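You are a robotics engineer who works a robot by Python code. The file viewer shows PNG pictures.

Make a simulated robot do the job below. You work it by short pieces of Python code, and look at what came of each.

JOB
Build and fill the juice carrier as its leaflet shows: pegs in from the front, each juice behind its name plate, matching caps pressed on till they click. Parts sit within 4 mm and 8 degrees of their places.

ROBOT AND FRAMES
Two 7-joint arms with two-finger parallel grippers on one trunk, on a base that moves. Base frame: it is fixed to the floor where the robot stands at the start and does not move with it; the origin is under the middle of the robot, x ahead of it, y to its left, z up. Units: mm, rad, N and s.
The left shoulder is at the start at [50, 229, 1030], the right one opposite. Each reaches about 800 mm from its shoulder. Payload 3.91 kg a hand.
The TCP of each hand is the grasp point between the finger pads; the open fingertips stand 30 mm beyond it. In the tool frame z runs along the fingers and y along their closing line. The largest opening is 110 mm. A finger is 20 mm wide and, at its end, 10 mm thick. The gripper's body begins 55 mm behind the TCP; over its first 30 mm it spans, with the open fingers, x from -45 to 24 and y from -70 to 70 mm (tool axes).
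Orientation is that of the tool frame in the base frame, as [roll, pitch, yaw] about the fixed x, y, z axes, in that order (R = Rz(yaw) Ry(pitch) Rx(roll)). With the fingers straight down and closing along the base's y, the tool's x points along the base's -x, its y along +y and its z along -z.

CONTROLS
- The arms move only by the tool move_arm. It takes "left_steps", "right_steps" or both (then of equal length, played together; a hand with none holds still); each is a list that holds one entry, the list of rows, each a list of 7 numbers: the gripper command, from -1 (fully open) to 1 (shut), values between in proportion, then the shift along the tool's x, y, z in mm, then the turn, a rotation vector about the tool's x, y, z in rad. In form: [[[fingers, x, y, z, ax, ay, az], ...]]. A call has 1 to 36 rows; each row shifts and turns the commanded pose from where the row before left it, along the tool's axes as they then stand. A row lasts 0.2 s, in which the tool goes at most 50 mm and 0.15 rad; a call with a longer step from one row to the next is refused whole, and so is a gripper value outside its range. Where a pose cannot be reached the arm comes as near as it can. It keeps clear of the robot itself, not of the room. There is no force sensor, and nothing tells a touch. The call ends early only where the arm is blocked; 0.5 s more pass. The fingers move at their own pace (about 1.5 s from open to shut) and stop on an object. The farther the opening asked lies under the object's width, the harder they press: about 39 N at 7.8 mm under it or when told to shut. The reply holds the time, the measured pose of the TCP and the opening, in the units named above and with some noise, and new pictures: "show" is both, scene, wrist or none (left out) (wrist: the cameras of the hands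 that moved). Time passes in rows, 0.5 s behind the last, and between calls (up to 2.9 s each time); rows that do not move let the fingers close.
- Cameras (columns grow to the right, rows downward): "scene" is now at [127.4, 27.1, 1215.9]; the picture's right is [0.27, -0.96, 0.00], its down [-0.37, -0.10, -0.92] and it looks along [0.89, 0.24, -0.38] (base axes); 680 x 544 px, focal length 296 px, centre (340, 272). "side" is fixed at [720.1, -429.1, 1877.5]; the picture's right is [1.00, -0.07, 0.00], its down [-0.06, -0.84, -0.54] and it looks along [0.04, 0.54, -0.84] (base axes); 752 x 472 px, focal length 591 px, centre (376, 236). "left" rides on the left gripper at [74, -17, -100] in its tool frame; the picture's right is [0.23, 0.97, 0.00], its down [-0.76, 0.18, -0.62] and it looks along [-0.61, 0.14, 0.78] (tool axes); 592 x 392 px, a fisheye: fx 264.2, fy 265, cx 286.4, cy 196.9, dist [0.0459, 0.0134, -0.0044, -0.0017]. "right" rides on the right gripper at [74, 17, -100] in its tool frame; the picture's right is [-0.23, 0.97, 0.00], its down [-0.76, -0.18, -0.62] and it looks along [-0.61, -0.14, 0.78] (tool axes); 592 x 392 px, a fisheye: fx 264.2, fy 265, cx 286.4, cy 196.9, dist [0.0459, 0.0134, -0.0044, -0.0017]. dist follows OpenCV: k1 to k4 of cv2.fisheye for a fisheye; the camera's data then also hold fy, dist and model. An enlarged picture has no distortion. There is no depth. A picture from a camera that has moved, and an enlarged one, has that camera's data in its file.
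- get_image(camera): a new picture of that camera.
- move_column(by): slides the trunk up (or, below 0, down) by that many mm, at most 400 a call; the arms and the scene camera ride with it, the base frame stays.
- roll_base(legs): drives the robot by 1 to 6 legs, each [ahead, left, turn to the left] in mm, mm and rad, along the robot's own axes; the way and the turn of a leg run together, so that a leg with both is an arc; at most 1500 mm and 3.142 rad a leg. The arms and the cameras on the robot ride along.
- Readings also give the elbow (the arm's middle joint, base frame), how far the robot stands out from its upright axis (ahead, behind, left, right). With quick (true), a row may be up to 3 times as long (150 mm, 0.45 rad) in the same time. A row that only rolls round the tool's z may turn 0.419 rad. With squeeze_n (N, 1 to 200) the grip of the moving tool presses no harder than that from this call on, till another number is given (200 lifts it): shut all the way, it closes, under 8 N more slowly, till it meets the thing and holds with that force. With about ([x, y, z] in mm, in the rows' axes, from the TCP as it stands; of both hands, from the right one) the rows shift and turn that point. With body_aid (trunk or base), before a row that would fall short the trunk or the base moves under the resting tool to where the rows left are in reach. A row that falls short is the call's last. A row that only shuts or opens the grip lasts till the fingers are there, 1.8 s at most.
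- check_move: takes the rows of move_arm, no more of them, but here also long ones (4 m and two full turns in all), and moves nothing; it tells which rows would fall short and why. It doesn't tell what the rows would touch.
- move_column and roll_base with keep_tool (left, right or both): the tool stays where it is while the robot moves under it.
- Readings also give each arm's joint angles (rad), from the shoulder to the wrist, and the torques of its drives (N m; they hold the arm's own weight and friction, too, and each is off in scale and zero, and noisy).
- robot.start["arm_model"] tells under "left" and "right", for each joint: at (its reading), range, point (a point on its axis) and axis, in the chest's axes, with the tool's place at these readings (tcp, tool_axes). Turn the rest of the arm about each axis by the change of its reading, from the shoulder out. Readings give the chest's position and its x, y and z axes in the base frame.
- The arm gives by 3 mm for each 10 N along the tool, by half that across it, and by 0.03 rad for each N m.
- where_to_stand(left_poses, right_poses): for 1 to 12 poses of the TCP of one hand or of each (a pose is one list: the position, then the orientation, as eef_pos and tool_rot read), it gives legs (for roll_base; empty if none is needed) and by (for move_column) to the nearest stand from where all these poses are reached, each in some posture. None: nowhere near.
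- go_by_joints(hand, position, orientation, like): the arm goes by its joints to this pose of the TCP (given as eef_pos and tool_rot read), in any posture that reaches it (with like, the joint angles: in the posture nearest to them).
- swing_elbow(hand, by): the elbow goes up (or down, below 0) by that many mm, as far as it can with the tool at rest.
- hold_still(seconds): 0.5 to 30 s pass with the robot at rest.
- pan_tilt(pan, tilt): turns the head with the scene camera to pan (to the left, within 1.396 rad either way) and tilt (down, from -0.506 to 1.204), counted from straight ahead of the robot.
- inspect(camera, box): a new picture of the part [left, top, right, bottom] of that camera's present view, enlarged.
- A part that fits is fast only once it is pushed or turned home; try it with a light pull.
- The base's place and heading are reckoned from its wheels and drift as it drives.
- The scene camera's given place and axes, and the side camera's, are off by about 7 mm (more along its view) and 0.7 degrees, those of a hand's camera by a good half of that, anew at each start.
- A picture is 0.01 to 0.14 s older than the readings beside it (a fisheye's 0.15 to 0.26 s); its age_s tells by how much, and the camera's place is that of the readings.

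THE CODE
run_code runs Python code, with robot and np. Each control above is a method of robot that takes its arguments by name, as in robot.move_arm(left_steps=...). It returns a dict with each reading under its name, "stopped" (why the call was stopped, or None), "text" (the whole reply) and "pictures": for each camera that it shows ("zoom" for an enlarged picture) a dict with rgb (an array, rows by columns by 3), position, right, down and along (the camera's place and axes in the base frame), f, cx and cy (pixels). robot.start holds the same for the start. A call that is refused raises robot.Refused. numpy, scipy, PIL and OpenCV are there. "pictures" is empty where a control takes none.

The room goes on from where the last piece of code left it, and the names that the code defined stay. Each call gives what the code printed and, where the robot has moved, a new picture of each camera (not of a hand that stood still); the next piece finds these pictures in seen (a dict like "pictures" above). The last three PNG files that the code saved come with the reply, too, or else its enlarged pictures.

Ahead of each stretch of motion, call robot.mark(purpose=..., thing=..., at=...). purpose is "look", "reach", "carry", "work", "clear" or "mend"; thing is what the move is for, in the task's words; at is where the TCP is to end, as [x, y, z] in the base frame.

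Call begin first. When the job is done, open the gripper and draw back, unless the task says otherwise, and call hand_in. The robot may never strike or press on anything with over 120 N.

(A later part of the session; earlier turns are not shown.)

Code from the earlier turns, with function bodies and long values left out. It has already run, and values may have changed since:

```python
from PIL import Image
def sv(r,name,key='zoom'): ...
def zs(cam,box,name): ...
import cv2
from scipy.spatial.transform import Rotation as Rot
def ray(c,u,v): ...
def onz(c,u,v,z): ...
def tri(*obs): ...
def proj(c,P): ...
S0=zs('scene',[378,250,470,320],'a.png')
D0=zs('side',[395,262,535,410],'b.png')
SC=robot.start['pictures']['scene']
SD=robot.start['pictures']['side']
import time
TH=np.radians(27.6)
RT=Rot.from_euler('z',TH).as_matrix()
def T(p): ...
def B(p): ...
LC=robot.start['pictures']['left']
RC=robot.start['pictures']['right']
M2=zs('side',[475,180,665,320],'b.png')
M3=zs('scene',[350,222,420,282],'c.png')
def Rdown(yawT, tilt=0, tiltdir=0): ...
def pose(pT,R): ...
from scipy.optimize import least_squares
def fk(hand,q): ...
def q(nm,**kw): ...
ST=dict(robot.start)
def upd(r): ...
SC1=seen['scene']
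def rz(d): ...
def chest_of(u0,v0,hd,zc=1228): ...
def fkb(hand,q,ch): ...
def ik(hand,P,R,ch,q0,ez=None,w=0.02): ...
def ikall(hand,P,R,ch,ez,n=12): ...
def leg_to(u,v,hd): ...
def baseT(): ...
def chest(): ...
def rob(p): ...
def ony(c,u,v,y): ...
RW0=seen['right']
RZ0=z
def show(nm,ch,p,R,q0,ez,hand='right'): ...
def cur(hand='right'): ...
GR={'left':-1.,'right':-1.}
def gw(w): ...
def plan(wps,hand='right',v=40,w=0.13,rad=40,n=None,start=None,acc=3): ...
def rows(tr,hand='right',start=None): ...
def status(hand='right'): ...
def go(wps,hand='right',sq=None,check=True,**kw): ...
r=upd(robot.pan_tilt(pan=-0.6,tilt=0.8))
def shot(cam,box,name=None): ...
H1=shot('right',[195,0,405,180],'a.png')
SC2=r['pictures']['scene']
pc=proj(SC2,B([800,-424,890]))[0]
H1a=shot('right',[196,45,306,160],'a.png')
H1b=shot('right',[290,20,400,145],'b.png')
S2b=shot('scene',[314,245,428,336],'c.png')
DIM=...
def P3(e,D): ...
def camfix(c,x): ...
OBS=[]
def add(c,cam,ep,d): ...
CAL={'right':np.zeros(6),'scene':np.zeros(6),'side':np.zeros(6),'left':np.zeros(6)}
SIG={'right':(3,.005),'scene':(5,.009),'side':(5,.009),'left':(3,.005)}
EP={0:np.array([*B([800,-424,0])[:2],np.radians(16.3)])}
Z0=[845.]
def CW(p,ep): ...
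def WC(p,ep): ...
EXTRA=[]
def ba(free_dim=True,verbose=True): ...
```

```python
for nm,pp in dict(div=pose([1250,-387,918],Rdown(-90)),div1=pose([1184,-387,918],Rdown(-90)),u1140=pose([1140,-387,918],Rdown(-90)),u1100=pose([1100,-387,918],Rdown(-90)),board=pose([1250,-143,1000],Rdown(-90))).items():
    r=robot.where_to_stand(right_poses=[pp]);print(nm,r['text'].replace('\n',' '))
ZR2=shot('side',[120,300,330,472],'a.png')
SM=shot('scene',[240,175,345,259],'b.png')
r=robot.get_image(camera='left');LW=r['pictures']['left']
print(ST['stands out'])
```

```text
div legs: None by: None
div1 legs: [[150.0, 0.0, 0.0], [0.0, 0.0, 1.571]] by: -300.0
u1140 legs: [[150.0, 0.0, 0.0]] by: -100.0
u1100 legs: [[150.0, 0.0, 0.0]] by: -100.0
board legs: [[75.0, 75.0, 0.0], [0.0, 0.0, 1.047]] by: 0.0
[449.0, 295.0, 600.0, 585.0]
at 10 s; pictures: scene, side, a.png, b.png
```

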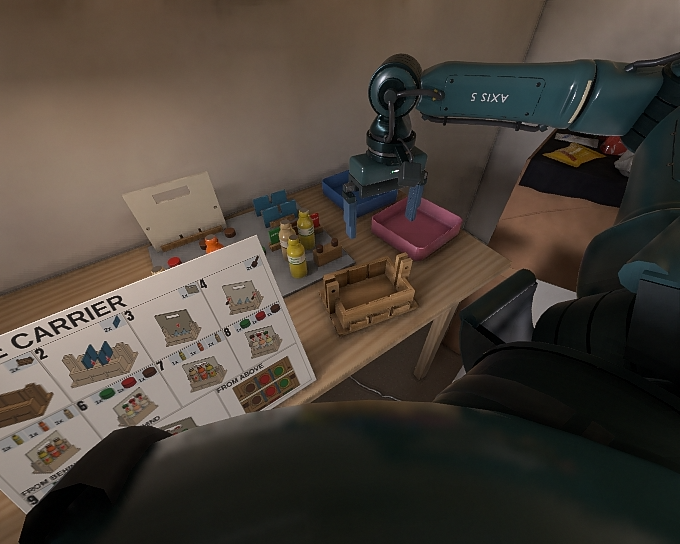

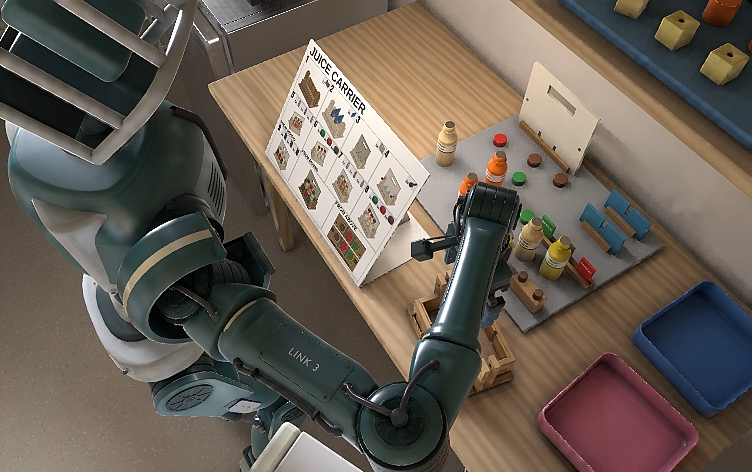

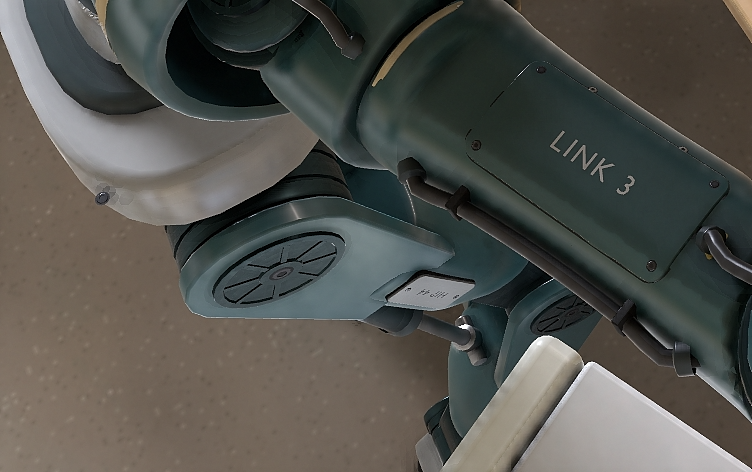

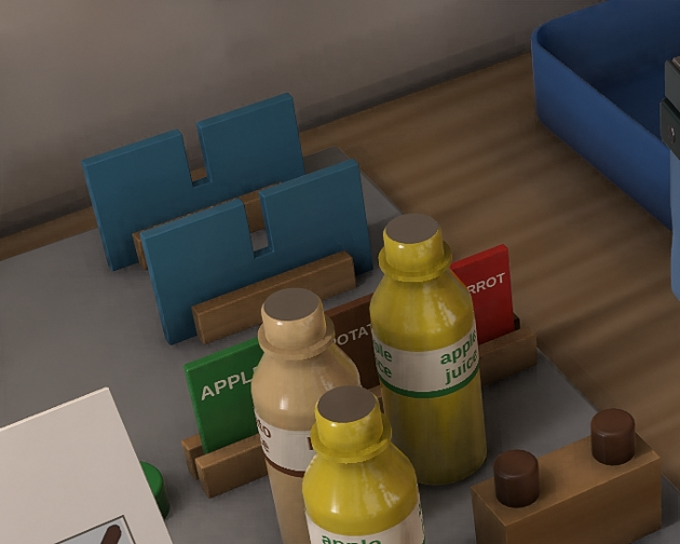

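```python
CT=np.array([803.,-414.]);CA=np.radians(-11.8);OFF=np.zeros(3);EPN=[1]
def setep(ep):
    global RT,OFF,TH
    EPN[0]=ep;TH=EP[ep][2]-CA;RT=Rot.from_euler('z',TH).as_matrix();OFF=np.r_[EP[ep][:2],0]-RT@np.r_[CT,0]
def T(p): return np.round(RT.T@(np.array(p,float)-OFF),1)
def B(p): return RT@np.array(p,float)+OFF
def camT(c,cam,ep):
    """corrected camera in table axes"""
    d=camfix(c,CAL[cam]);th=EP[ep][2]-CA;R=Rot.from_euler('z',th).as_matrix();off=np.r_[EP[ep][:2],0]-R@np.r_[CT,0]
    d['position']=R.T@(d['position']-off)
    for k in ('right','down','along'): d[k]=R.T@d[k]
    return d
def baseT():
    x,y,a=ST['robot x, y, heading'];return T([x,y,0])[:2],round(np.degrees(a-TH),2)
setep(1);print(baseT())
a_=camT(SM,'scene',1);b_=camT(M2,'side',0);h_=camT(RZ0,'right',1);m3=camT(M3,'scene',0)
for n,o in dict(d1TL=[(a_,142,237),(b_,437,79),(m3,82,124)],d1TR=[(a_,358,164),(b_,560,204)],d2TL=[(a_,85,164),(b_,521,31)],d2TR=[(a_,292,98),(b_,645,154),(m3,271,69)],d1BL=[(a_,168,345),(b_,408,134)],d1BR=[(a_,372,270),(b_,522,254)],d2BL=[(a_,112,270),(b_,488,85)],
  apple1=[(a_,347,405),(b_,164,178),(m3,234,138)],potato1=[(a_,293,303),(b_,265,140),(m3,206,89)],apple2=[(a_,411,228),(b_,360,205),(m3,346,67)],pegL=[(a_,516,463),(b_,218,321)],pegR=[(a_,613,421),(b_,269,381)]).items(): print(n,*tri(*o))
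sd=camT(SD,'side',0);h1=camT(H1,'right',1)
print('edge',[onz(sd,*p,831) for p in [(466,471),(209,85)]],[onz(h1,*p,831) for p in [(0,193),(320,0)]])
print('washer',onz(sd,286,423,855),onz(sd,361,471,855),'leaflet',tri((camT(SC,'scene',0),349,202),(sd,429,176),(camT(SC2,'scene',1),256,236)))
for n,p,ys in [('hip cap',(280,273),(-190,-200,-210)),('bracket',(455,250),(-190,-200,-210)),('thigh',(527,262),(-141,))]:
    print(n,[ony(ZR2,*p,y) for y in ys])
```

```text
(array([378.3, -76. ]), np.float64(0.55))
d1TL [1179.03  -327.04   899.763] [0.4, 1.0, 1.3]
d1TR [1176.317 -432.506  899.318] [0.1, 0.1]
d2TL [1245.434 -328.861  901.409] [0.1, 0.1]
d2TR [1243.689 -433.041  900.189] [0.1, 0.9, 0.9]
d1BL [1177.199 -327.095  841.864] [0.2, 0.2]
d1BR [1172.805 -430.491  843.827] [0.1, 0.1]
d2BL [1242.537 -327.662  845.551] [0.7, 0.7]
apple1 [ 961.878 -320.808  955.929] [0.6, 0.3, 0.4]
potato1 [1025.181 -331.203  956.2  ] [0.8, 0.4, 0.5]
apple2 [1041.63  -391.215  956.03 ] [0.1, 0.5, 0.4]
pegL [ 961.971 -386.242  895.168] [0.5, 0.5]
pegR [ 961.34  -430.588  895.268] [0.5, 0.5]
edge [array([ 674.099, -605.771,  831.   ]), array([677.099, 491.206, 831.   ])] [array([ 682.248, -511.888,  831.   ]), array([ 681.301, -343.811,  831.   ])]
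washer [ 454.658 -383.188  855.   ] [ 523.362 -517.68   855.   ] leaflet (array([ 848.785, -214.007, 1087.046]), [1.6, 1.1, 2.0])
hip cap [array([ -54., -190.,  848.]), array([ -52., -200.,  871.]), array([ -49., -210.,  894.])]
bracket [array([  47., -190.,  734.]), array([  47., -200.,  759.]), array([  47., -210.,  785.])]
thigh [array([  94., -141.,  501.])]
at 10 s; pictures: none, as the robot has not moved
```

```python
sc0=camT(SC,'scene',0);sc1=camT(SC1,'scene',0);sc2=camT(SC2,'scene',1);rw0=camT(RW0,'right',1)
print('bracket foot',tri((sc0,441,105),(sc1,435,159)))
print('socket',)
print('table back edge',[onz(sd,*p,831) for p in [(417,2),(500,85),(700,250),(740,284)]])
print('table back (scene)',[onz(sc2,*p,831) for p in [(0,298),(100,262),(320,181)]])
print('floor/wall',[onz(sc0,*p,0) for p in [(400,375),(470,365),(200,410)]])
# the third scene view, before the head turned: same head pose as SC1 at the new stand
c3=dict(SC1);x,y,a=ST['robot x, y, heading'];Rz=Rot.from_euler('z',0.4745).as_matrix()
c3['position']=Rz@(np.array(SC1['position'])-[0.2,0.5,0])+[380,110.4,0]
for k in ('right','down','along'): c3[k]=Rz@np.array(SC1[k])
sc3=camT(c3,'scene',1)
print('bracket foot',tri((sc0,441,105),(sc1,435,159)),tri((sc0,285,104),(sc1,285,161),(sc3,447,169)),tri((sc0,95,101),(sc1,114,166),(sc3,239,166)))
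print('light R',tri((sc0,376,55),(sc1,368,145),(sc3,668,138)),'light L',tri((sc0,72,40),(sc1,108,147),(sc3,178,145)))
z=shot('side',[560,100,752,260],'a.png')
z=shot('scene',[330,20,450,240],'b.png');GH=z
```

```text
bracket foot (array([1322.92 , -701.959, 1363.476]), [0.4, 0.4])
socket
table back edge [array([1313.77 ,  489.316,  831.   ]), array([1300.391,   94.65 ,  831.   ]), array([1341.867, -512.158,  831.   ]), array([1346.563, -609.225,  831.   ])]
table back (scene) [array([1308.764,  313.001,  831.   ]), array([1312.978,  100.031,  831.   ]), array([1337.984, -612.338,  831.   ])]
floor/wall [array([1349.08 , -641.465,    0.   ]), array([ 1334.853, -1083.742,     0.   ]), array([1340.529,  438.463,    0.   ])]
bracket foot (array([1322.92 , -701.959, 1363.476]), [0.4, 0.4]) (array([1345.112,  -93.944, 1362.7  ]), [4.6, 12.2, 7.6]) (array([1334.382,  502.363, 1362.541]), [2.5, 1.1, 2.9])
light R (array([ 915.638, -290.621, 1418.572]), [6.3, 8.3, 3.9]) light L (array([ 910.26 ,  321.959, 1418.946]), [5.2, 5.6, 3.9])
at 10 s; pictures: a.png, b.png
```

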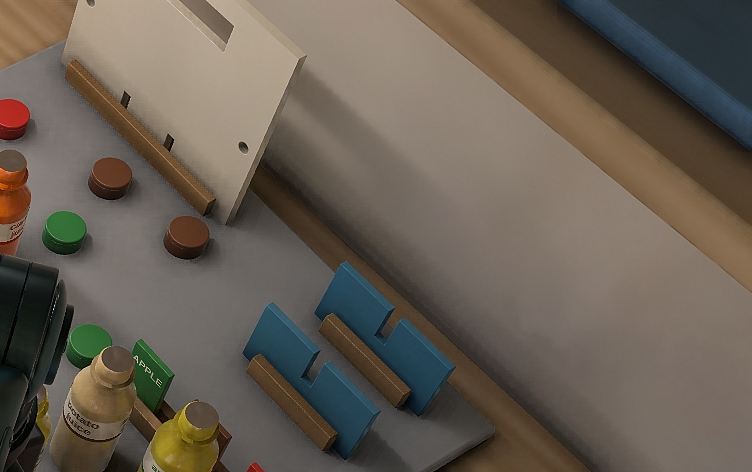

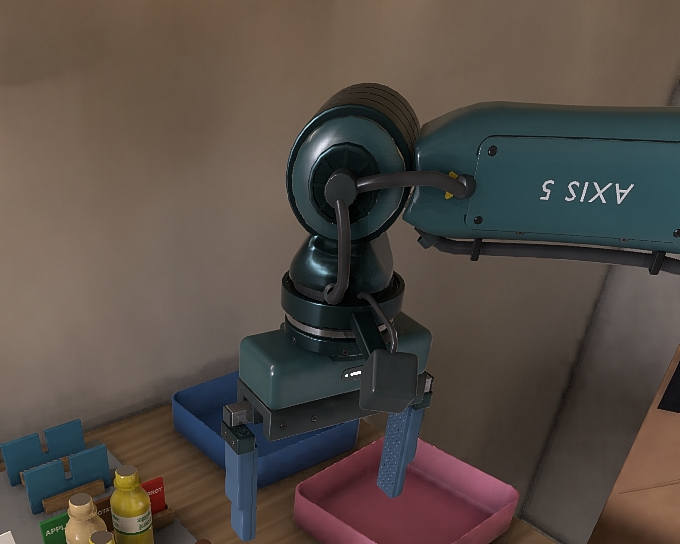

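```python
def leg_to(u,v,hd):
    x,y,a=ST['robot x, y, heading'];P=B([u,v,0])[:2]-[x,y]
    th=np.radians(hd)+TH-a
    d=np.array([[np.cos(a),np.sin(a)],[-np.sin(a),np.cos(a)]])@P
    V=np.eye(2) if abs(th)<1e-4 else np.array([[np.sin(th),-(1-np.cos(th))],[1-np.cos(th),np.sin(th)]])/th
    l=np.linalg.solve(V,d);return [float(l[0]),float(l[1]),float(th)]
def newep():
    k=max(EP)+1;EP[k]=EP[EPN[0]].copy();setep(k);return k
def drive(u,v,hd,**kw):
    r=upd(robot.roll_base(legs=[leg_to(u,v,hd)],**kw));newep();print('base',baseT(),'ep',EPN[0],r['stopped']);return r
def mark(p,t,at): robot.mark(purpose=p,thing=t,at=[float(x) for x in B(at)])
mark('reach','first divider',[1177,-380,910])
r=upd(robot.move_column(by=-40))
r=drive(520,-72,12);status()
r=go([(B([1150,-380,1040]),Rdown(-80),gw(40)),(B([1177,-380,975]),Rdown(-90),gw(36))])
```

```text
base (array([525. , -70.1]), np.float64(11.38)) ep 2 None
right t 13.2 TCP [ 985.7 -329.6 1043.1] z-axis [-0.006 -0.001 -1.   ] x-axis [-1.    -0.02   0.006] w 109.9 
  q [2.091, 1.248, -2.037, 1.965, -1.408, 1.543, -2.283] elbow [ 778.7 -549.4 1238. ] chest z 1190.1 
  tq [6.87, -4.21, 5.61, 0.09, 0.03, -0.08, -0.09] stopped None
right t 16.7 TCP [1179.2 -381.3  973.9] z-axis [-0.002  0.    -1.   ] x-axis [ 0.006  1.    -0.   ] w 36.4 
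  q [1.735, 0.77, -2.061, 0.897, -1.236, 1.36, -1.306] elbow [ 891.2 -437.7 1222. ] chest z 1189.7 
  tq [12.64, -1.35, 4.2, -0.53, 0.04, -0.17, -0.15] stopped None
  rows 15 miss [ 2.2 -1.3 -1.1] rot [ 0.    0.09 -0.35]
at 17 s; pictures: scene, right, left, side
```

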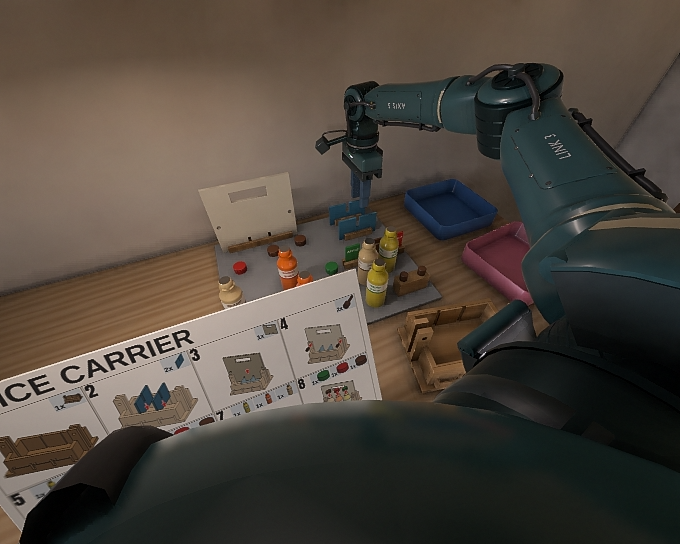

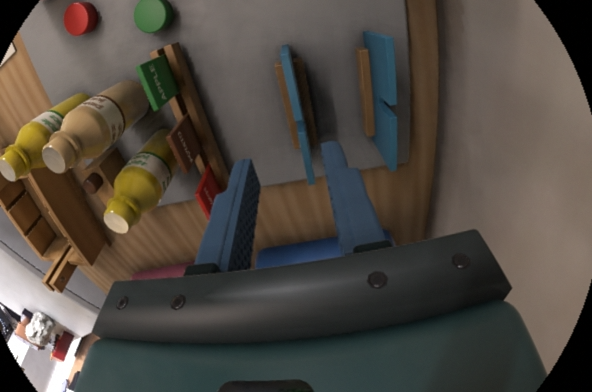

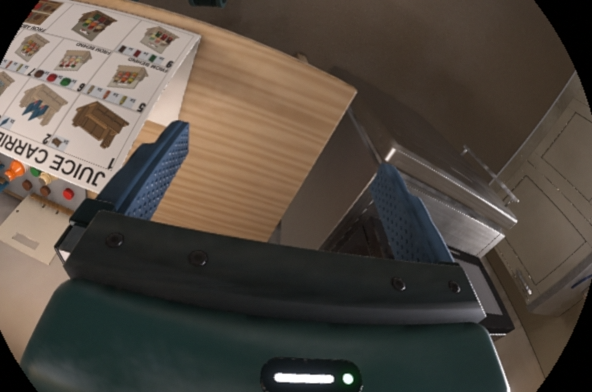

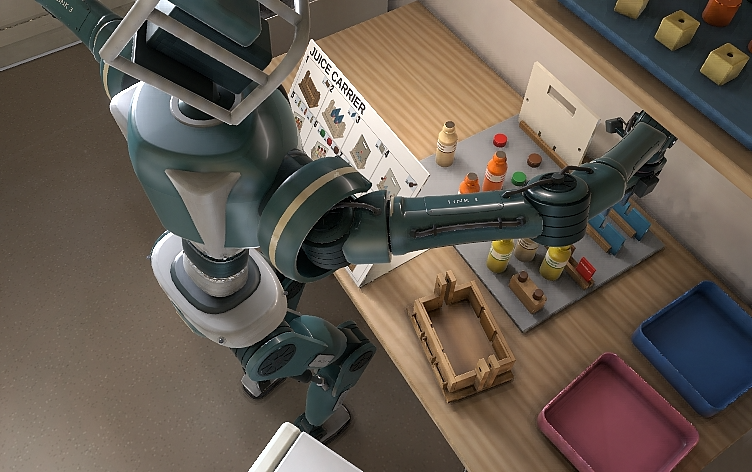

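```python
H2=shot('right',[215,20,415,220],'a.png')
H2f=shot('right',[180,130,400,290],'b.png')
SC3=seen['scene'];S3=shot('scene',[305,170,415,258],'c.png')
print(H2['f'],H2f['f'])
```

```text
640.1 650.2
at 17 s; pictures: a.png, b.png, c.png
```

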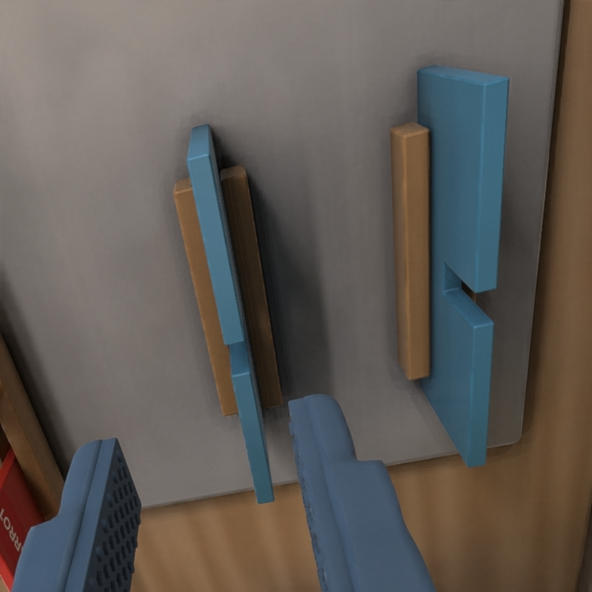

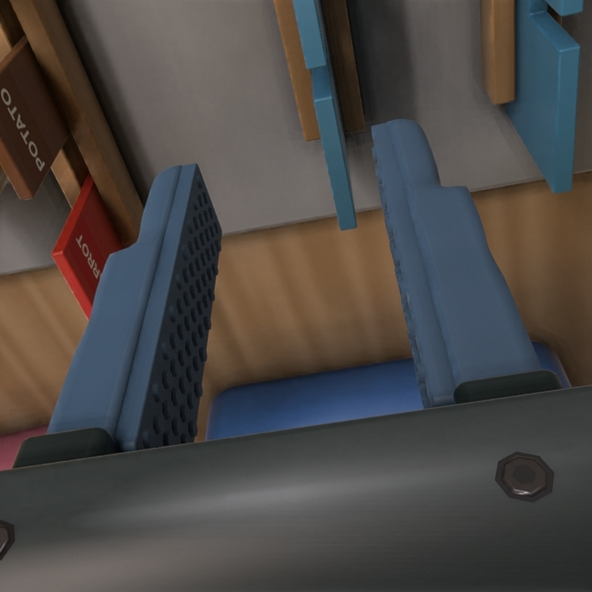

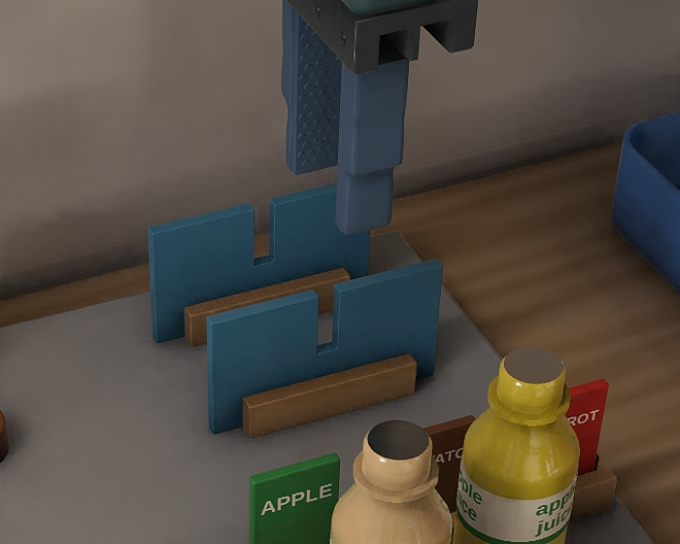

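```python
DIM.update(dL=52.,dt=3.,dH=60.,dn=5.,dd=30.,fx=10.,fz=30.)
PRI={'fx':(10,.5),'fz':(30,.5)}
OBJ={'d1':np.array([1177,-380,840,0,0,0.]),'d2':np.array([1243,-381,840,0,0,0.])}
OBS=[(c,cam,ep,'C',e,uv) for c,cam,ep,e,uv in OBS]
def add(c,cam,ep,obj,d):
    for e,uv in d.items(): OBS.append((c,cam,ep,obj,e,np.array(uv,float)))
def TW(p,ep):
    th=EP[ep][2]-CA;R=Rot.from_euler('z',th).as_matrix();return (np.array(p,float)-np.r_[CT,0])@R.T+np.r_[EP[ep][:2],0]
def world(obj,P,ep,c):
    if obj=='C': return CW(P,ep)
    if obj=='tool': return P@c['tcp'][1].T+c['tcp'][0]
    o=OBJ[obj];return TW(P@Rot.from_rotvec(o[3:]).as_matrix().T+o[:3],ep)
OSIG={}
_cc={}
def PE(e,c=None):
    if e not in _cc: _cc[e]=compile(e,'e','eval')
    return eval(_cc[e],{'w':(c or {}).get('w',0)/2,'np':np},DIM)
def ba(dims=None,cams=None,eps=None,objs=None,z0=True,verbose=True,only=None):
    dk=list(DIM) if dims is None else dims;ck=[k for k in CAL if k!='left'] if cams is None else cams
    obs=[o for o in OBS if only is None or only(o)]
    ek=sorted({o[2] for o in obs}) if eps is None else eps;ok=sorted({o[3] for o in obs if o[3] in OBJ}) if objs is None else objs
    x0=np.r_[[DIM[k] for k in dk],*[CAL[k] for k in ck],*[EP[k] for k in ek],*[OBJ[k] for k in ok],Z0 if z0 else []]
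    D0_=dict(DIM);E0={k:EP[k].copy() for k in ek};O0={k:OBJ[k].copy() for k in ok};groups={}
    for o in obs: groups.setdefault((id(o[0]),o[3]),[]).append(o)
    def setx(x):
        i=0
        for k in dk: DIM[k]=x[i];i+=1
        for k in ck: CAL[k]=x[i:i+6].copy();i+=6
        for k in ek: EP[k]=x[i:i+3].copy();i+=3
        for k in ok: OBJ[k]=x[i:i+6].copy();i+=6
        if z0: Z0[0]=x[i]
    def f(x,det=False):
        setx(x);res=[];dd=[]
        for g in groups.values():
            c,cam,ep,obj=g[0][:4];cc=camfix(c,CAL[cam]);P=world(obj,np.array([PE(o[4],c) for o in g],float),ep,c)
            e=proj(cc,P)-np.array([o[5] for o in g]);dist=np.linalg.norm(P.mean(0)-cc['position']);k=1/np.hypot(1.,0.25*cc['f']/dist)
            res.append(k*e.ravel());dd.append((cam,ep,obj,g,e))
        if det: return dd
        for k in ck: res.append(CAL[k]/np.repeat(SIG[k],3))
        res.append([(DIM[k]-PRI.get(k,(D0_[k],20))[0])/PRI.get(k,(0,20))[1] for k in dk])
        for k in ek:
            res.append((EP[k]-E0[k])/[20,20,.05])
            if k-1 in EP: res.append((EP[k]-EP[k-1])/[10,10,.02])
        for k in ok: res.append(np.r_[(OBJ[k][:3]-O0[k][:3])/30,OBJ[k][3:]/OSIG.get(k,[.01,.02,.1])])
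        return np.concatenate(res)
    s=least_squares(f,x0,loss='soft_l1',f_scale=2,x_scale='jac',max_nfev=30);setx(s.x);setep(EPN[0])
    if verbose:
        for cam,ep,obj,g,e in f(s.x,True):
            n=np.linalg.norm(e,axis=1);print(cam,ep,obj,len(g),'rms',round(float(np.sqrt((n**2).mean())),2),'mean',np.round(e.mean(0),1),[(g[i][4],np.round(e[i],1).tolist()) for i in np.where(n>4)[0]])
        print({k:round(float(DIM[k]),1) for k in dk})
        for k in ck: print(k,CAL[k][:3],np.degrees(CAL[k][3:]))
        for k in ek: print('ep',k,EP[k][:2],round(np.degrees(EP[k][2]),2),'z0',round(Z0[0],1))
        for k in ok: print(k,OBJ[k][:3],np.degrees(OBJ[k][3:]))
def shot(cam,box,name=None):
    r=robot.inspect(camera=cam,box=[int(round(x)) for x in box]);z=dict(r['pictures']['zoom']);z['cam']=cam;h='left' if cam=='left' else 'right'
    z['tcp']=cur(h);z['box']=box;z['w']=ST[h+'_gripper_width'];z['ep']=EPN[0]
    if name: Image.fromarray(z['rgb']).save(name)
    return z
for z in (H2,H2f,S3): z['w']=36.4
for z in (H1,H1b,GH): z['w']=109.9
add(H2,'right',2,'d1',{'-dt,dL,dH':(188,158),'dt,dL,dH':(210,153),'-dt,-dL,dH':(258,503),'dt,-dL,dH':(273,501),'-dt,dL,0':(193,127),'dt,dL,0':(209,124),'-dt,dn,dH':(224,345),'dt,dn,dH':(244,341),'-dt,-dn,dH':(232,376),'dt,-dn,dH':(250,372)})
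add(H2,'right',2,'d2',{'-dt,dL,dH':(485,85),'dt,dL,dH':(509,77),'-dt,-dL,dH':(471,467),'dt,-dL,dH':(486,463),'-dt,dL,0':(418,69),'-dt,dn,dH':(476,293),'dt,dn,dH':(497,289),'-dt,-dn,dH':(475,327),'dt,-dn,dH':(494,322),'-dt,dn,dd':(445,262),'-dt,-dn,dd':(446,290)})
add(S3,'scene',2,'d1',{'-dt,dL,dH':(212,322),'-dt,-dL,dH':(442,263),'-dt,dL,0':(215,434),'-dt,-dL,0':(434,375),'-dt,dn,dH':(317,294),'-dt,-dn,dH':(339,288),'-dt,-dn,dd':(338,347),'-dt,dn,dd':(317,353)})
add(S3,'scene',2,'d2',{'-dt,dL,dH':(153,231),'-dt,dL,0':(158,343),'-dt,dn,dH':(254,207),'-dt,-dn,dH':(275,202),'-dt,dn,dd':(254,266)})
add(SM,'scene',1,'d1',{'-dt,dL,dH':(144,237),'-dt,-dL,dH':(359,164),'-dt,dL,0':(170,345),'-dt,-dL,0':(372,270),'-dt,dn,dH':(244,202),'-dt,-dn,dH':(264,195)})
add(SM,'scene',1,'d2',{'-dt,dL,dH':(87,165),'-dt,-dL,dH':(293,98),'-dt,dL,0':(114,271),'-dt,dn,dH':(182,133),'-dt,-dn,dH':(202,126)})
add(M2,'side',0,'d1',{'-dt,dL,dH':(437,79),'-dt,-dL,dH':(559,204),'-dt,dL,0':(408,134),'-dt,-dL,0':(522,254)})
add(M2,'side',0,'d2',{'-dt,dL,dH':(520,31),'-dt,-dL,dH':(644,154),'-dt,dL,0':(488,85),'-dt,-dL,0':(606,205)})
add(H2f,'right',2,'tool',{'fx,-w,fz':(197,164),'-fx,-w,fz':(222,232),'fx,w,fz':(372,125)})
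add(H1b,'right',1,'tool',{'fx,w,fz':(423,531)})
add(S3,'scene',2,'tool',{'fx,w,fz':(296,175)})
t=time.time();ba();print(time.time()-t);status()
```

```text
right 1 C 23 rms 1.33 mean [-0.2 -0.1] [('-Df,-Wb,0', [-3.2, 2.7])]
right 1 C 23 rms 1.08 mean [0.  0.2] []
scene 1 C 26 rms 1.5 mean [0.  0.1] [('-Df,Wb,0', [3.4, -2.6])]
scene 0 C 13 rms 1.76 mean [0.2 0. ] [('-sp,Wp1,Hp', [4.4, 1.3])]
side 0 C 12 rms 2.6 mean [0.  0.3] [('-sp,-Wp1,Hp', [3.6, 7.0])]
right 2 d1 10 rms 0.91 mean [0.1 0.2] []
right 2 d2 11 rms 1.2 mean [-0.1 -0.1] []
scene 2 d1 8 rms 1.24 mean [-0.1 -0.1] []
scene 2 d2 5 rms 1.08 mean [0.4 0. ] []
scene 1 d1 6 rms 1.01 mean [0.1 0.2] []
scene 1 d2 5 rms 0.89 mean [-0.3  0. ] []
side 0 d1 4 rms 1.52 mean [-0.4 -0.1] []
side 0 d2 4 rms 1.72 mean [0.6 0.5] []
right 2 tool 3 rms 7.58 mean [5.9 0.9] [('fx,-w,fz', [9.1, -0.8]), ('-fx,-w,fz', [8.9, 0.5])]
right 1 tool 1 rms 13.47 mean [-12.4  -5.3] [('fx,w,fz', [-12.4, -5.3])]
scene 2 tool 1 rms 4.24 mean [ 0.5 -4.2] [('fx,w,fz', [0.5, -4.2])]
{'Wb': 98.2, 'Df': 70.5, 'Db': 60.4, 'Wo': 84.5, 'Wi': 75.3, 'Af': 61.0, 'Afi': 53.5, 'Ab': 60.4, 'Abi': 53.2, 'Hw': 49.4, 'Wp0': 75.5, 'Wp1': 98.5, 's': 4.8, 'sp': 14.0, 'Hp': 94.9, 'bh': 87.2, 'zh': 77.3, 'bs': 25.6, 'ws': 3.7, 'Al': 50.2, 'Hl': 50.2, 'dL': 52.2, 'dt': 2.6, 'dH': 59.3, 'dn': 4.8, 'dd': 29.3, 'fx': 9.5, 'fz': 29.8}
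right [ 0.661 -2.954  4.096] [ 0.384 -0.532  0.199]
scene [  2.264   4.845 -10.64 ] [-0.52  -0.331  0.638]
side [-0.989 -3.413  7.33 ] [ 0.046 -0.036  0.447]
ep 0 [908.123   5.718] 15.75 z0 832.5
ep 1 [910.687   0.513] 14.9 z0 832.5
ep 2 [912.062   3.075] 14.77 z0 832.5
d1 [1182.314 -380.407  832.894] [ 0.003  0.253 -1.41 ]
d2 [1251.376 -381.328  832.973] [ 0.558  0.013 -0.839]
5.167743444442749
right t 16.7 TCP [1175.7 -380.2  973.9] z-axis [-0.002  0.    -1.   ] x-axis [ 0.002  1.    -0.   ] w 36.4 
  q [1.735, 0.77, -2.061, 0.897, -1.236, 1.36, -1.306] elbow [ 888.  -437.9 1222. ] chest z 1189.7 
  tq [12.64, -1.35, 4.2, -0.53, 0.04, -0.17, -0.15] stopped None
at 17 s; pictures: none, as the robot has not moved
```

```python
DIM['fo']=1.;PRI['fo']=(1,2);PRI['fx']=(9.5,1);PRI['fz']=(30,.7)
OBS=[o for o in OBS if o[3]!='tool']
add(H2f,'right',2,'tool',{'fx,-w-fo,fz':(197,164),'-fx,-w-fo,fz':(222,232),'fx,w+fo,fz':(372,125)})
add(H1b,'right',1,'tool',{'fx,w+fo,fz':(423,531)})
add(S3,'scene',2,'tool',{'fx,w+fo,fz':(296,175)})
ba();status()
def overlay(c,cam,ep,items,name,scale=1):
    im=c['rgb'].copy()
    if scale!=1: im=cv2.resize(im,None,fx=scale,fy=scale,interpolation=cv2.INTER_CUBIC)
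    cc=camfix(c,CAL[cam])
    for obj,segs,col in items:
        for a,b in segs:
            P=np.linspace(a,b,8);uv=(proj(cc,world(obj,P,ep,c))+.5)*scale-.5
            if np.abs(uv).max()<5000: cv2.polylines(im,[np.round(uv*16).astype(np.int32)],False,col,1,cv2.LINE_AA,4)
    Image.fromarray(im).save(name)
def box(a0,a1,b0,b1,z0,z1):
    V=[np.array([a,b,z],float) for a in (a0,a1) for b in (b0,b1) for z in (z0,z1)]
    return [(V[i],V[j]) for i in range(8) for j in range(i+1,8) if bin(i^j).count('1')==1]
def fingers(c): w=c['w']/2;return box(-10,10,w,w+10,10,30)+box(-10,10,-w-10,-w,10,30)
Sf=shot('scene',[335,160,395,208]);Hl=shot('right',[215,145,285,215]);Hr=shot('right',[300,130,370,200])
overlay(Sf,'scene',2,[('tool',fingers(Sf),(255,255,0))],'a.png')
overlay(Hl,'right',2,[('tool',fingers(Hl),(255,255,0))],'b.png')
overlay(Hr,'right',2,[('tool',fingers(Hr),(255,255,0))],'c.png')
```

```text
right 1 C 23 rms 1.32 mean [-0.1 -0.1] [('-Df,-Wb,0', [-3.3, 2.7])]
right 1 C 23 rms 1.06 mean [0.  0.2] []
scene 1 C 26 rms 1.52 mean [0. 0.] [('-Df,Wb,0', [3.6, -2.9])]
scene 0 C 13 rms 1.7 mean [ 0.2 -0. ] [('-sp,Wp1,Hp', [4.3, 1.1])]
side 0 C 12 rms 2.62 mean [0.  0.4] [('-sp,-Wp1,Hp', [3.8, 7.1])]
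right 2 d1 10 rms 0.87 mean [0.1 0.2] []
right 2 d2 11 rms 1.18 mean [-0.1 -0.1] []
scene 2 d1 8 rms 1.21 mean [-0.2 -0.1] []
scene 2 d2 5 rms 1.0 mean [0.3 0.1] []
scene 1 d1 6 rms 1.01 mean [0.2 0.2] []
scene 1 d2 5 rms 0.87 mean [-0.3  0. ] []
side 0 d1 4 rms 1.55 mean [-0.4 -0.2] []
side 0 d2 4 rms 1.71 mean [0.6 0.4] []
right 2 tool 3 rms 4.99 mean [3.2 0.5] [('fx,w+fo,fz', [8.5, 1.2])]
right 1 tool 1 rms 7.7 mean [-4.9 -5.9] [('fx,w+fo,fz', [-4.9, -5.9])]
scene 2 tool 1 rms 2.45 mean [ 0.8 -2.3] []
{'Wb': 98.7, 'Df': 70.8, 'Db': 60.8, 'Wo': 85.0, 'Wi': 75.7, 'Af': 61.4, 'Afi': 53.8, 'Ab': 60.8, 'Abi': 53.6, 'Hw': 49.7, 'Wp0': 76.0, 'Wp1': 99.1, 's': 4.8, 'sp': 14.1, 'Hp': 95.3, 'bh': 87.6, 'zh': 77.6, 'bs': 25.8, 'ws': 3.7, 'Al': 50.5, 'Hl': 50.5, 'dL': 52.5, 'dt': 2.6, 'dH': 59.6, 'dn': 4.8, 'dd': 29.4, 'fx': 9.6, 'fz': 30.0, 'fo': 2.4}
right [ 0.332 -2.48   0.645] [ 0.329 -0.355  0.051]
scene [  3.893   5.305 -16.459] [-0.46  -0.525  0.484]
side [-2.085 -3.002  0.198] [ 0.102 -0.113  0.135]
ep 0 [907.305   5.634] 16.06 z0 833.6
ep 1 [909.68    0.807] 15.12 z0 833.6
ep 2 [910.845   1.579] 15.0 z0 833.6
d1 [1184.676 -380.092  834.38 ] [-0.022  0.209 -1.408]
d2 [1254.202 -381.022  834.51 ] [ 0.52  -0.009 -0.839]
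right t 16.7 TCP [1177.6 -380.9  973.9] z-axis [-0.002  0.    -1.   ] x-axis [ 0.005  1.    -0.   ] w 36.4 
  q [1.735, 0.77, -2.061, 0.897, -1.236, 1.36, -1.306] elbow [ 889.7 -437.5 1222. ] chest z 1189.7 
  tq [12.64, -1.35, 4.2, -0.53, 0.04, -0.17, -0.15] stopped None
at 17 s; pictures: a.png, b.png, c.png
```

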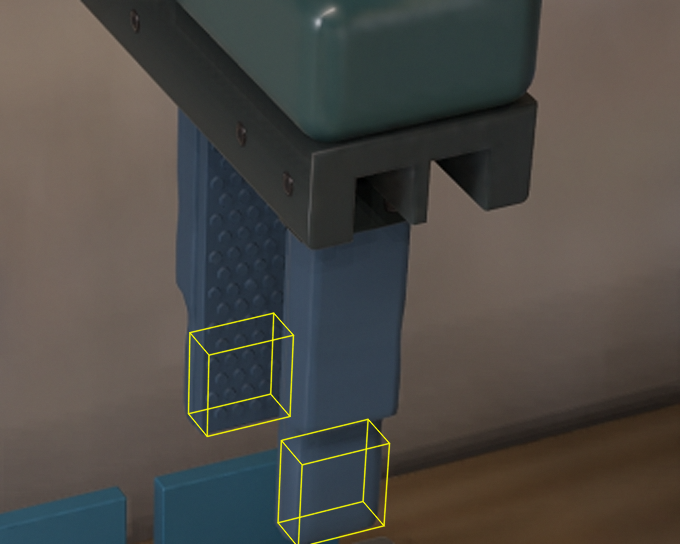

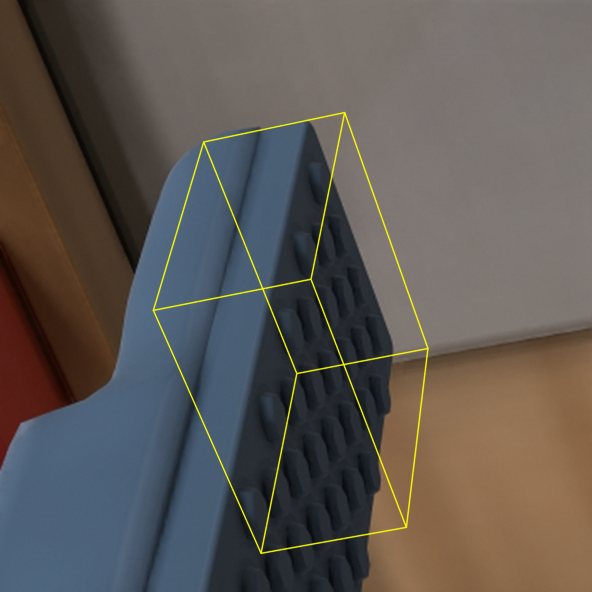

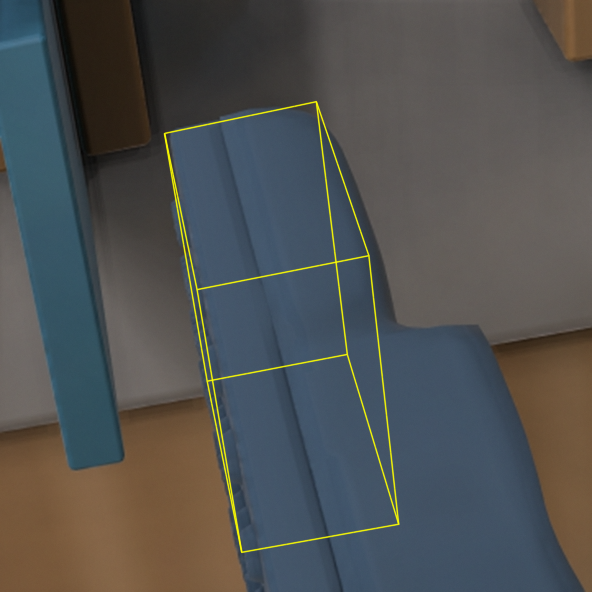

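```python
RZ0['w']=109.9;RZ0['tcp']=(np.array([794.8,110.3,1359.7]),Rot.from_euler('xyz',[3.141,0.001,-2.667]).as_matrix())
OBS=[o for o in OBS if o[3]!='tool']
add(Hl,'right',2,'tool',{'fx,-w-fo,fz':(311,121),'-fx,-w-fo,fz':(392,346)})
add(Hr,'right',2,'tool',{'fx,w+fo,fz':(167,133)})
add(H1b,'right',1,'tool',{'fx,w+fo,fz':(423,531)})
add(RZ0,'right',1,'tool',{'fx,w+fo,fz':(487,282),'fx,-w-fo,fz':(104,362),'-fx,-w-fo,fz':(130,408)})
add(Sf,'scene',2,'tool',{'fx,w+fo,fz':(207,431)})
sv_=(dict(CAL),dict(DIM))
PRI['fo']=(.5,.5);SIG['right']=(5,.007);SIG['scene']=(10,.012);SIG['side']=(10,.012)
ba(dims=['fo','fx'],cams=['right'],eps=[],objs=[],z0=False,only=lambda o:o[3]=='tool' and o[1]=='right')
print()
ba();status()
for z in (H1,H2,Hl,RZ0):
    P,R=z['tcp'];print(R.T@(z['position']-P),R.T@z['along'],R.T@z['right'])
```

```text
right 2 tool 2 rms 9.29 mean [7.7 5. ] [('fx,-w-fo,fz', [7.5, 6.7]), ('-fx,-w-fo,fz', [7.8, 3.2])]
right 2 tool 1 rms 24.54 mean [23.1  8.4] [('fx,w+fo,fz', [23.1, 8.4])]
right 1 tool 1 rms 3.77 mean [-3.5 -1.5] []
right 1 tool 3 rms 9.34 mean [-7.8 -3.2] [('fx,w+fo,fz', [-2.4, -4.8]), ('fx,-w-fo,fz', [-11.1, -3.3]), ('-fx,-w-fo,fz', [-9.9, -1.5])]
{'fo': 1.4, 'fx': 9.3}
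right [ 2.335 -4.454  3.416] [-0.187 -1.019 -0.338]

right 1 C 23 rms 1.32 mean [-0.1 -0.1] [('-Df,-Wb,0', [-3.3, 2.8])]
right 1 C 23 rms 1.01 mean [0.  0.1] []
scene 1 C 26 rms 1.53 mean [0.1 0. ] [('-Df,Wb,0', [3.7, -2.9])]
scene 0 C 13 rms 1.7 mean [ 0.1 -0. ] [('-sp,Wp1,Hp', [4.3, 0.9])]
side 0 C 12 rms 2.62 mean [0.1 0.4] [('-sp,-Wp1,Hp', [3.8, 7.2])]
right 2 d1 10 rms 0.89 mean [0.1 0.2] []
right 2 d2 11 rms 1.17 mean [-0.1 -0.1] []
scene 2 d1 8 rms 1.2 mean [-0.2 -0. ] []
scene 2 d2 5 rms 1.03 mean [0.3 0.1] []
scene 1 d1 6 rms 1.01 mean [0.2 0.1] []
scene 1 d2 5 rms 0.86 mean [-0.2 -0. ] []
side 0 d1 4 rms 1.56 mean [-0.5 -0.3] []
side 0 d2 4 rms 1.65 mean [0.6 0.4] []
right 2 tool 2 rms 10.75 mean [8.7 5.2] [('fx,-w-fo,fz', [9.9, 8.4]), ('-fx,-w-fo,fz', [7.6, 1.9])]
right 2 tool 1 rms 36.04 mean [35.6  5.6] [('fx,w+fo,fz', [35.6, 5.6])]
right 1 tool 1 rms 5.74 mean [-5.4 -2. ] [('fx,w+fo,fz', [-5.4, -2.0])]
right 1 tool 3 rms 7.84 mean [-6.7 -3. ] [('fx,w+fo,fz', [-3.4, -4.9]), ('fx,-w-fo,fz', [-8.5, -2.7]), ('-fx,-w-fo,fz', [-8.2, -1.4])]
scene 2 tool 1 rms 0.99 mean [-0.4 -0.9] []
{'Wb': 98.9, 'Df': 71.0, 'Db': 61.0, 'Wo': 85.2, 'Wi': 75.9, 'Af': 61.5, 'Afi': 53.9, 'Ab': 61.0, 'Abi': 53.7, 'Hw': 49.8, 'Wp0': 76.2, 'Wp1': 99.4, 's': 4.8, 'sp': 14.2, 'Hp': 95.6, 'bh': 87.9, 'zh': 77.8, 'bs': 25.8, 'ws': 3.7, 'Al': 50.6, 'Hl': 50.6, 'dL': 52.6, 'dt': 2.6, 'dH': 59.8, 'dn': 4.8, 'dd': 29.5, 'fx': 9.3, 'fz': 30.0, 'fo': 2.2}
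right [-0.149 -2.455  0.06 ] [ 0.37  -0.271 -0.025]
scene [  5.215   5.789 -18.345] [-0.461 -0.638  0.411]
side [-0.944 -2.898 -2.439] [ 0.092 -0.2   -0.035]
ep 0 [907.758   5.543] 16.2 z0 833.1
ep 1 [909.386   0.633] 15.24 z0 833.1
ep 2 [910.398   0.789] 15.07 z0 833.1
d1 [1185.349 -379.689  834.279] [-0.004  0.171 -1.364]
d2 [1255.025 -380.577  834.424] [ 0.543 -0.047 -0.804]
right t 16.7 TCP [1178.4 -380.9  973.9] z-axis [-0.002  0.    -1.   ] x-axis [ 0.007  1.    -0.   ] w 36.4 
  q [1.735, 0.77, -2.061, 0.897, -1.236, 1.36, -1.306] elbow [ 890.4 -437.1 1222. ] chest z 1189.7 
  tq [12.64, -1.35, 4.2, -0.53, 0.04, -0.17, -0.15] stopped None
[ 72.904  18.203 -98.548] [-0.607 -0.14   0.782] [-0.226  0.974 -0.001]
[ 74.663  15.476 -99.425] [-0.606 -0.142  0.783] [-0.226  0.974  0.002]
[ 74.663  15.476 -99.425] [-0.606 -0.142  0.783] [-0.226  0.974  0.002]
[  73.23    17.947 -100.063] [-0.606 -0.141  0.783] [-0.228  0.974 -0.002]
at 17 s; pictures: none, as the robot has not moved
```

```python
for i in range(3):
    r=upd(robot.hold_still(seconds=0.5));P,R=cur();z=robot.get_image(camera='right')['pictures']['right']
    print(ST['clock'],P,ST['right_tool_rot'],ST['right_gripper_width'],z['position'],R.T@(z['position']-P),ST['chest position'],ST['robot x, y, heading'])
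print(H2['position'],H2['tcp'][0])
```

```text
17.2 [1230.4  199.8  973.8] [-3.139, -0.001, 2.035] 36.4 [1210.9  273.7 1073.2] [ 74.91   15.392 -99.365] [508.5, 181.4, 1189.7] [506.4, 182.6, 0.667]
17.7 [1230.4  199.7  973.9] [-3.139, -0.001, 2.035] 36.4 [1211.   273.6 1073.3] [ 74.865  15.481 -99.366] [508.5, 181.4, 1189.7] [506.4, 182.6, 0.667]
18.2 [1230.4  199.7  973.9] [-3.139, -0.001, 2.035] 36.4 [1211.   273.5 1073.3] [ 74.775  15.436 -99.366] [508.5, 181.4, 1189.7] [506.4, 182.6, 0.667]
[1211.   273.8 1073.3] [1230.3  200.   973.9]
at 18 s; pictures: scene, side
```

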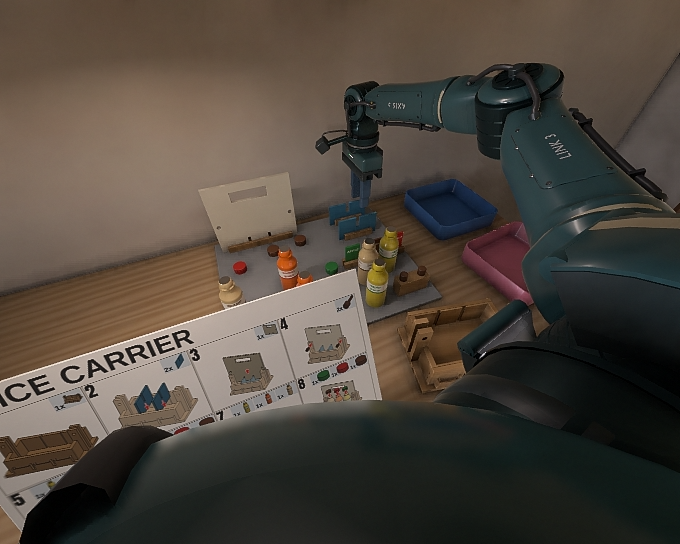

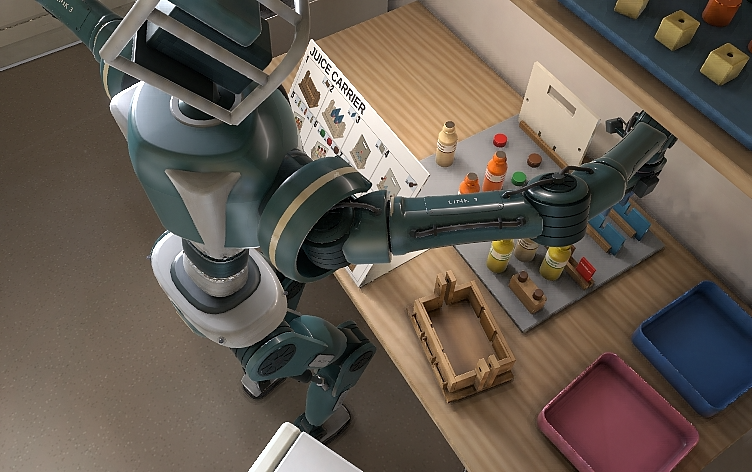

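```python
def ortho(M): U,_,Vt=np.linalg.svd(M);return U@Vt
def cM(c): return ortho(np.stack([c['right'],c['down'],c['along']],1))
MR={'right':ortho(sum(z['tcp'][1].T@cM(z) for z in (H1,H2,RZ0))+Rot.from_euler('xyz',robot.start['right_tool_rot']).as_matrix().T@cM(RC)),
    'left':Rot.from_euler('xyz',robot.start['left_tool_rot']).as_matrix().T@cM(LC)}
MP={'right':np.array([74,17,-100.]),'left':np.array([74,-17,-100.])}
def tcp_of(c,h='right'):
    R=cM(c)@MR[h].T;return np.array(c['position'])-R@MP[h],R
POSE={}
def refresh(h='right'):
    c=robot.get_image(camera=h)['pictures'][h];POSE[h]=tcp_of(c,h);return c
def cur(hand='right'):
    if hand not in POSE: refresh(hand)
    return POSE[hand]
def upd(r):
    for k,v in r.items():
        if k not in('pictures','text'): ST[k]=v
    POSE.clear();return r
for z in (H1,H1a,H1b,H2,H2f,Hl,Hr,RZ0): z['tcp']=tcp_of(z)
for z in (S3,Sf): z['tcp']=tcp_of(H2)
ba();status()
```

```text
right 1 C 23 rms 1.34 mean [-0.  -0.1] [('-Df,-Wb,0', [-3.4, 2.7])]
right 1 C 23 rms 0.93 mean [-0.   0.1] []
scene 1 C 26 rms 1.52 mean [ 0.1 -0. ] [('-Df,Wb,0', [3.6, -2.6])]
scene 0 C 13 rms 1.72 mean [ 0.1 -0. ] [('-sp,Wp1,Hp', [4.3, 0.8])]
side 0 C 12 rms 2.59 mean [0.1 0.4] [('-sp,-Wp1,Hp', [3.6, 7.2])]
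right 2 d1 10 rms 0.93 mean [0.2 0.2] []
right 2 d2 11 rms 1.14 mean [-0.2 -0.1] []
scene 2 d1 8 rms 1.27 mean [-0.2 -0. ] []
scene 2 d2 5 rms 1.05 mean [0.3 0. ] []
scene 1 d1 6 rms 0.94 mean [0.3 0.1] []
scene 1 d2 5 rms 0.88 mean [-0.3 -0.1] []
side 0 d1 4 rms 1.71 mean [-0.7 -0.3] []
side 0 d2 4 rms 1.64 mean [0.6 0.4] []
right 2 tool 2 rms 2.5 mean [2.1 0.1] []
right 2 tool 1 rms 3.26 mean [-1.9  2.6] []
right 1 tool 1 rms 1.92 mean [0.4 1.9] []
right 1 tool 3 rms 1.78 mean [-0.8 -0.7] []
scene 2 tool 1 rms 1.55 mean [-0.5  1.5] []
{'Wb': 99.0, 'Df': 71.1, 'Db': 60.7, 'Wo': 85.2, 'Wi': 75.9, 'Af': 61.6, 'Afi': 54.0, 'Ab': 60.8, 'Abi': 53.6, 'Hw': 49.9, 'Wp0': 76.2, 'Wp1': 99.3, 's': 4.8, 'sp': 14.2, 'Hp': 95.6, 'bh': 87.9, 'zh': 77.8, 'bs': 25.8, 'ws': 3.7, 'Al': 50.6, 'Hl': 50.5, 'dL': 52.6, 'dt': 2.6, 'dH': 59.8, 'dn': 4.8, 'dd': 29.6, 'fx': 9.4, 'fz': 30.0, 'fo': 1.0}
right [-0.666 -2.866  1.881] [ 0.474 -0.257  0.031]
scene [  4.697   5.927 -16.311] [-0.543 -0.565  0.439]
side [ 2.54  -2.352 -0.57 ] [ 0.065 -0.319  0.043]
ep 0 [908.756   5.322] 16.14 z0 831.2
ep 1 [909.717   0.325] 15.18 z0 831.2
ep 2 [910.998   1.123] 14.99 z0 831.2
d1 [1184.164 -379.465  832.51 ] [ 0.036  0.107 -1.309]
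d2 [1253.849 -380.39   832.477] [ 0.571 -0.084 -0.794]
right t 18.2 TCP [1175.9 -379.9  973.3] z-axis [-0.004  0.001 -1.   ] x-axis [0.004 1.    0.001] w 36.4 
  q [1.737, 0.771, -2.061, 0.897, -1.237, 1.36, -1.306] elbow [ 885.9 -437.6 1221.2] chest z 1189.7 
  tq [12.74, -1.47, 4.22, -0.89, 0.04, -0.1, -0.06] stopped None
at 18 s; pictures: none, as the robot has not moved
```

```python
def grip(g,sq=None,hand='right'):
    a={hand+'_steps':[[[float(g),0,0,0,0,0,0]]]}
    if sq: a['squeeze_n']=sq
    r=upd(robot.move_arm(**a));GR[hand]=g;status(hand);return r
mark('reach','first divider',[1184.2,-379.5,893])
r=go([(B([1184.2,-379.5,940]),Rdown(-91.3),gw(30),15),(B([1184.2,-379.5,893]),Rdown(-91.3),gw(24))],v=25)
r=grip(1,25)
G1=shot('right',[215,90,385,290],'a.png');G1s=shot('scene',[320,180,400,244],'b.png')
```

```text
right t 19.7 TCP [1185.3 -379.5  895.1] z-axis [ 0.003 -0.003 -1.   ] x-axis [ 0.019  1.    -0.003] w 24.9 
  q [1.548, 0.695, -2.035, 0.75, -1.222, 1.234, -1.351] elbow [ 899.1 -417.6 1177.4] chest z 1189.7 
  tq [13.8, -0.21, 3.65, -0.85, 0.01, -0.22, -0.09] stopped None
  rows 6 miss [1.1 0.  2.1] rot [-0.16 -0.2   0.22]
right t 20.9 TCP [1185.7 -379.4  895.3] z-axis [ 0.005 -0.003 -1.   ] x-axis [ 0.018  1.    -0.003] w 5.8 
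  q [1.548, 0.695, -2.035, 0.75, -1.223, 1.234, -1.351] elbow [ 899.1 -417.6 1177.4] chest z 1189.7 
  tq [13.15, 0.22, 3.3, -0.39, 0.07, 0.03, -0.1] stopped None
at 21 s; pictures: scene, right, side, a.png, b.png
```

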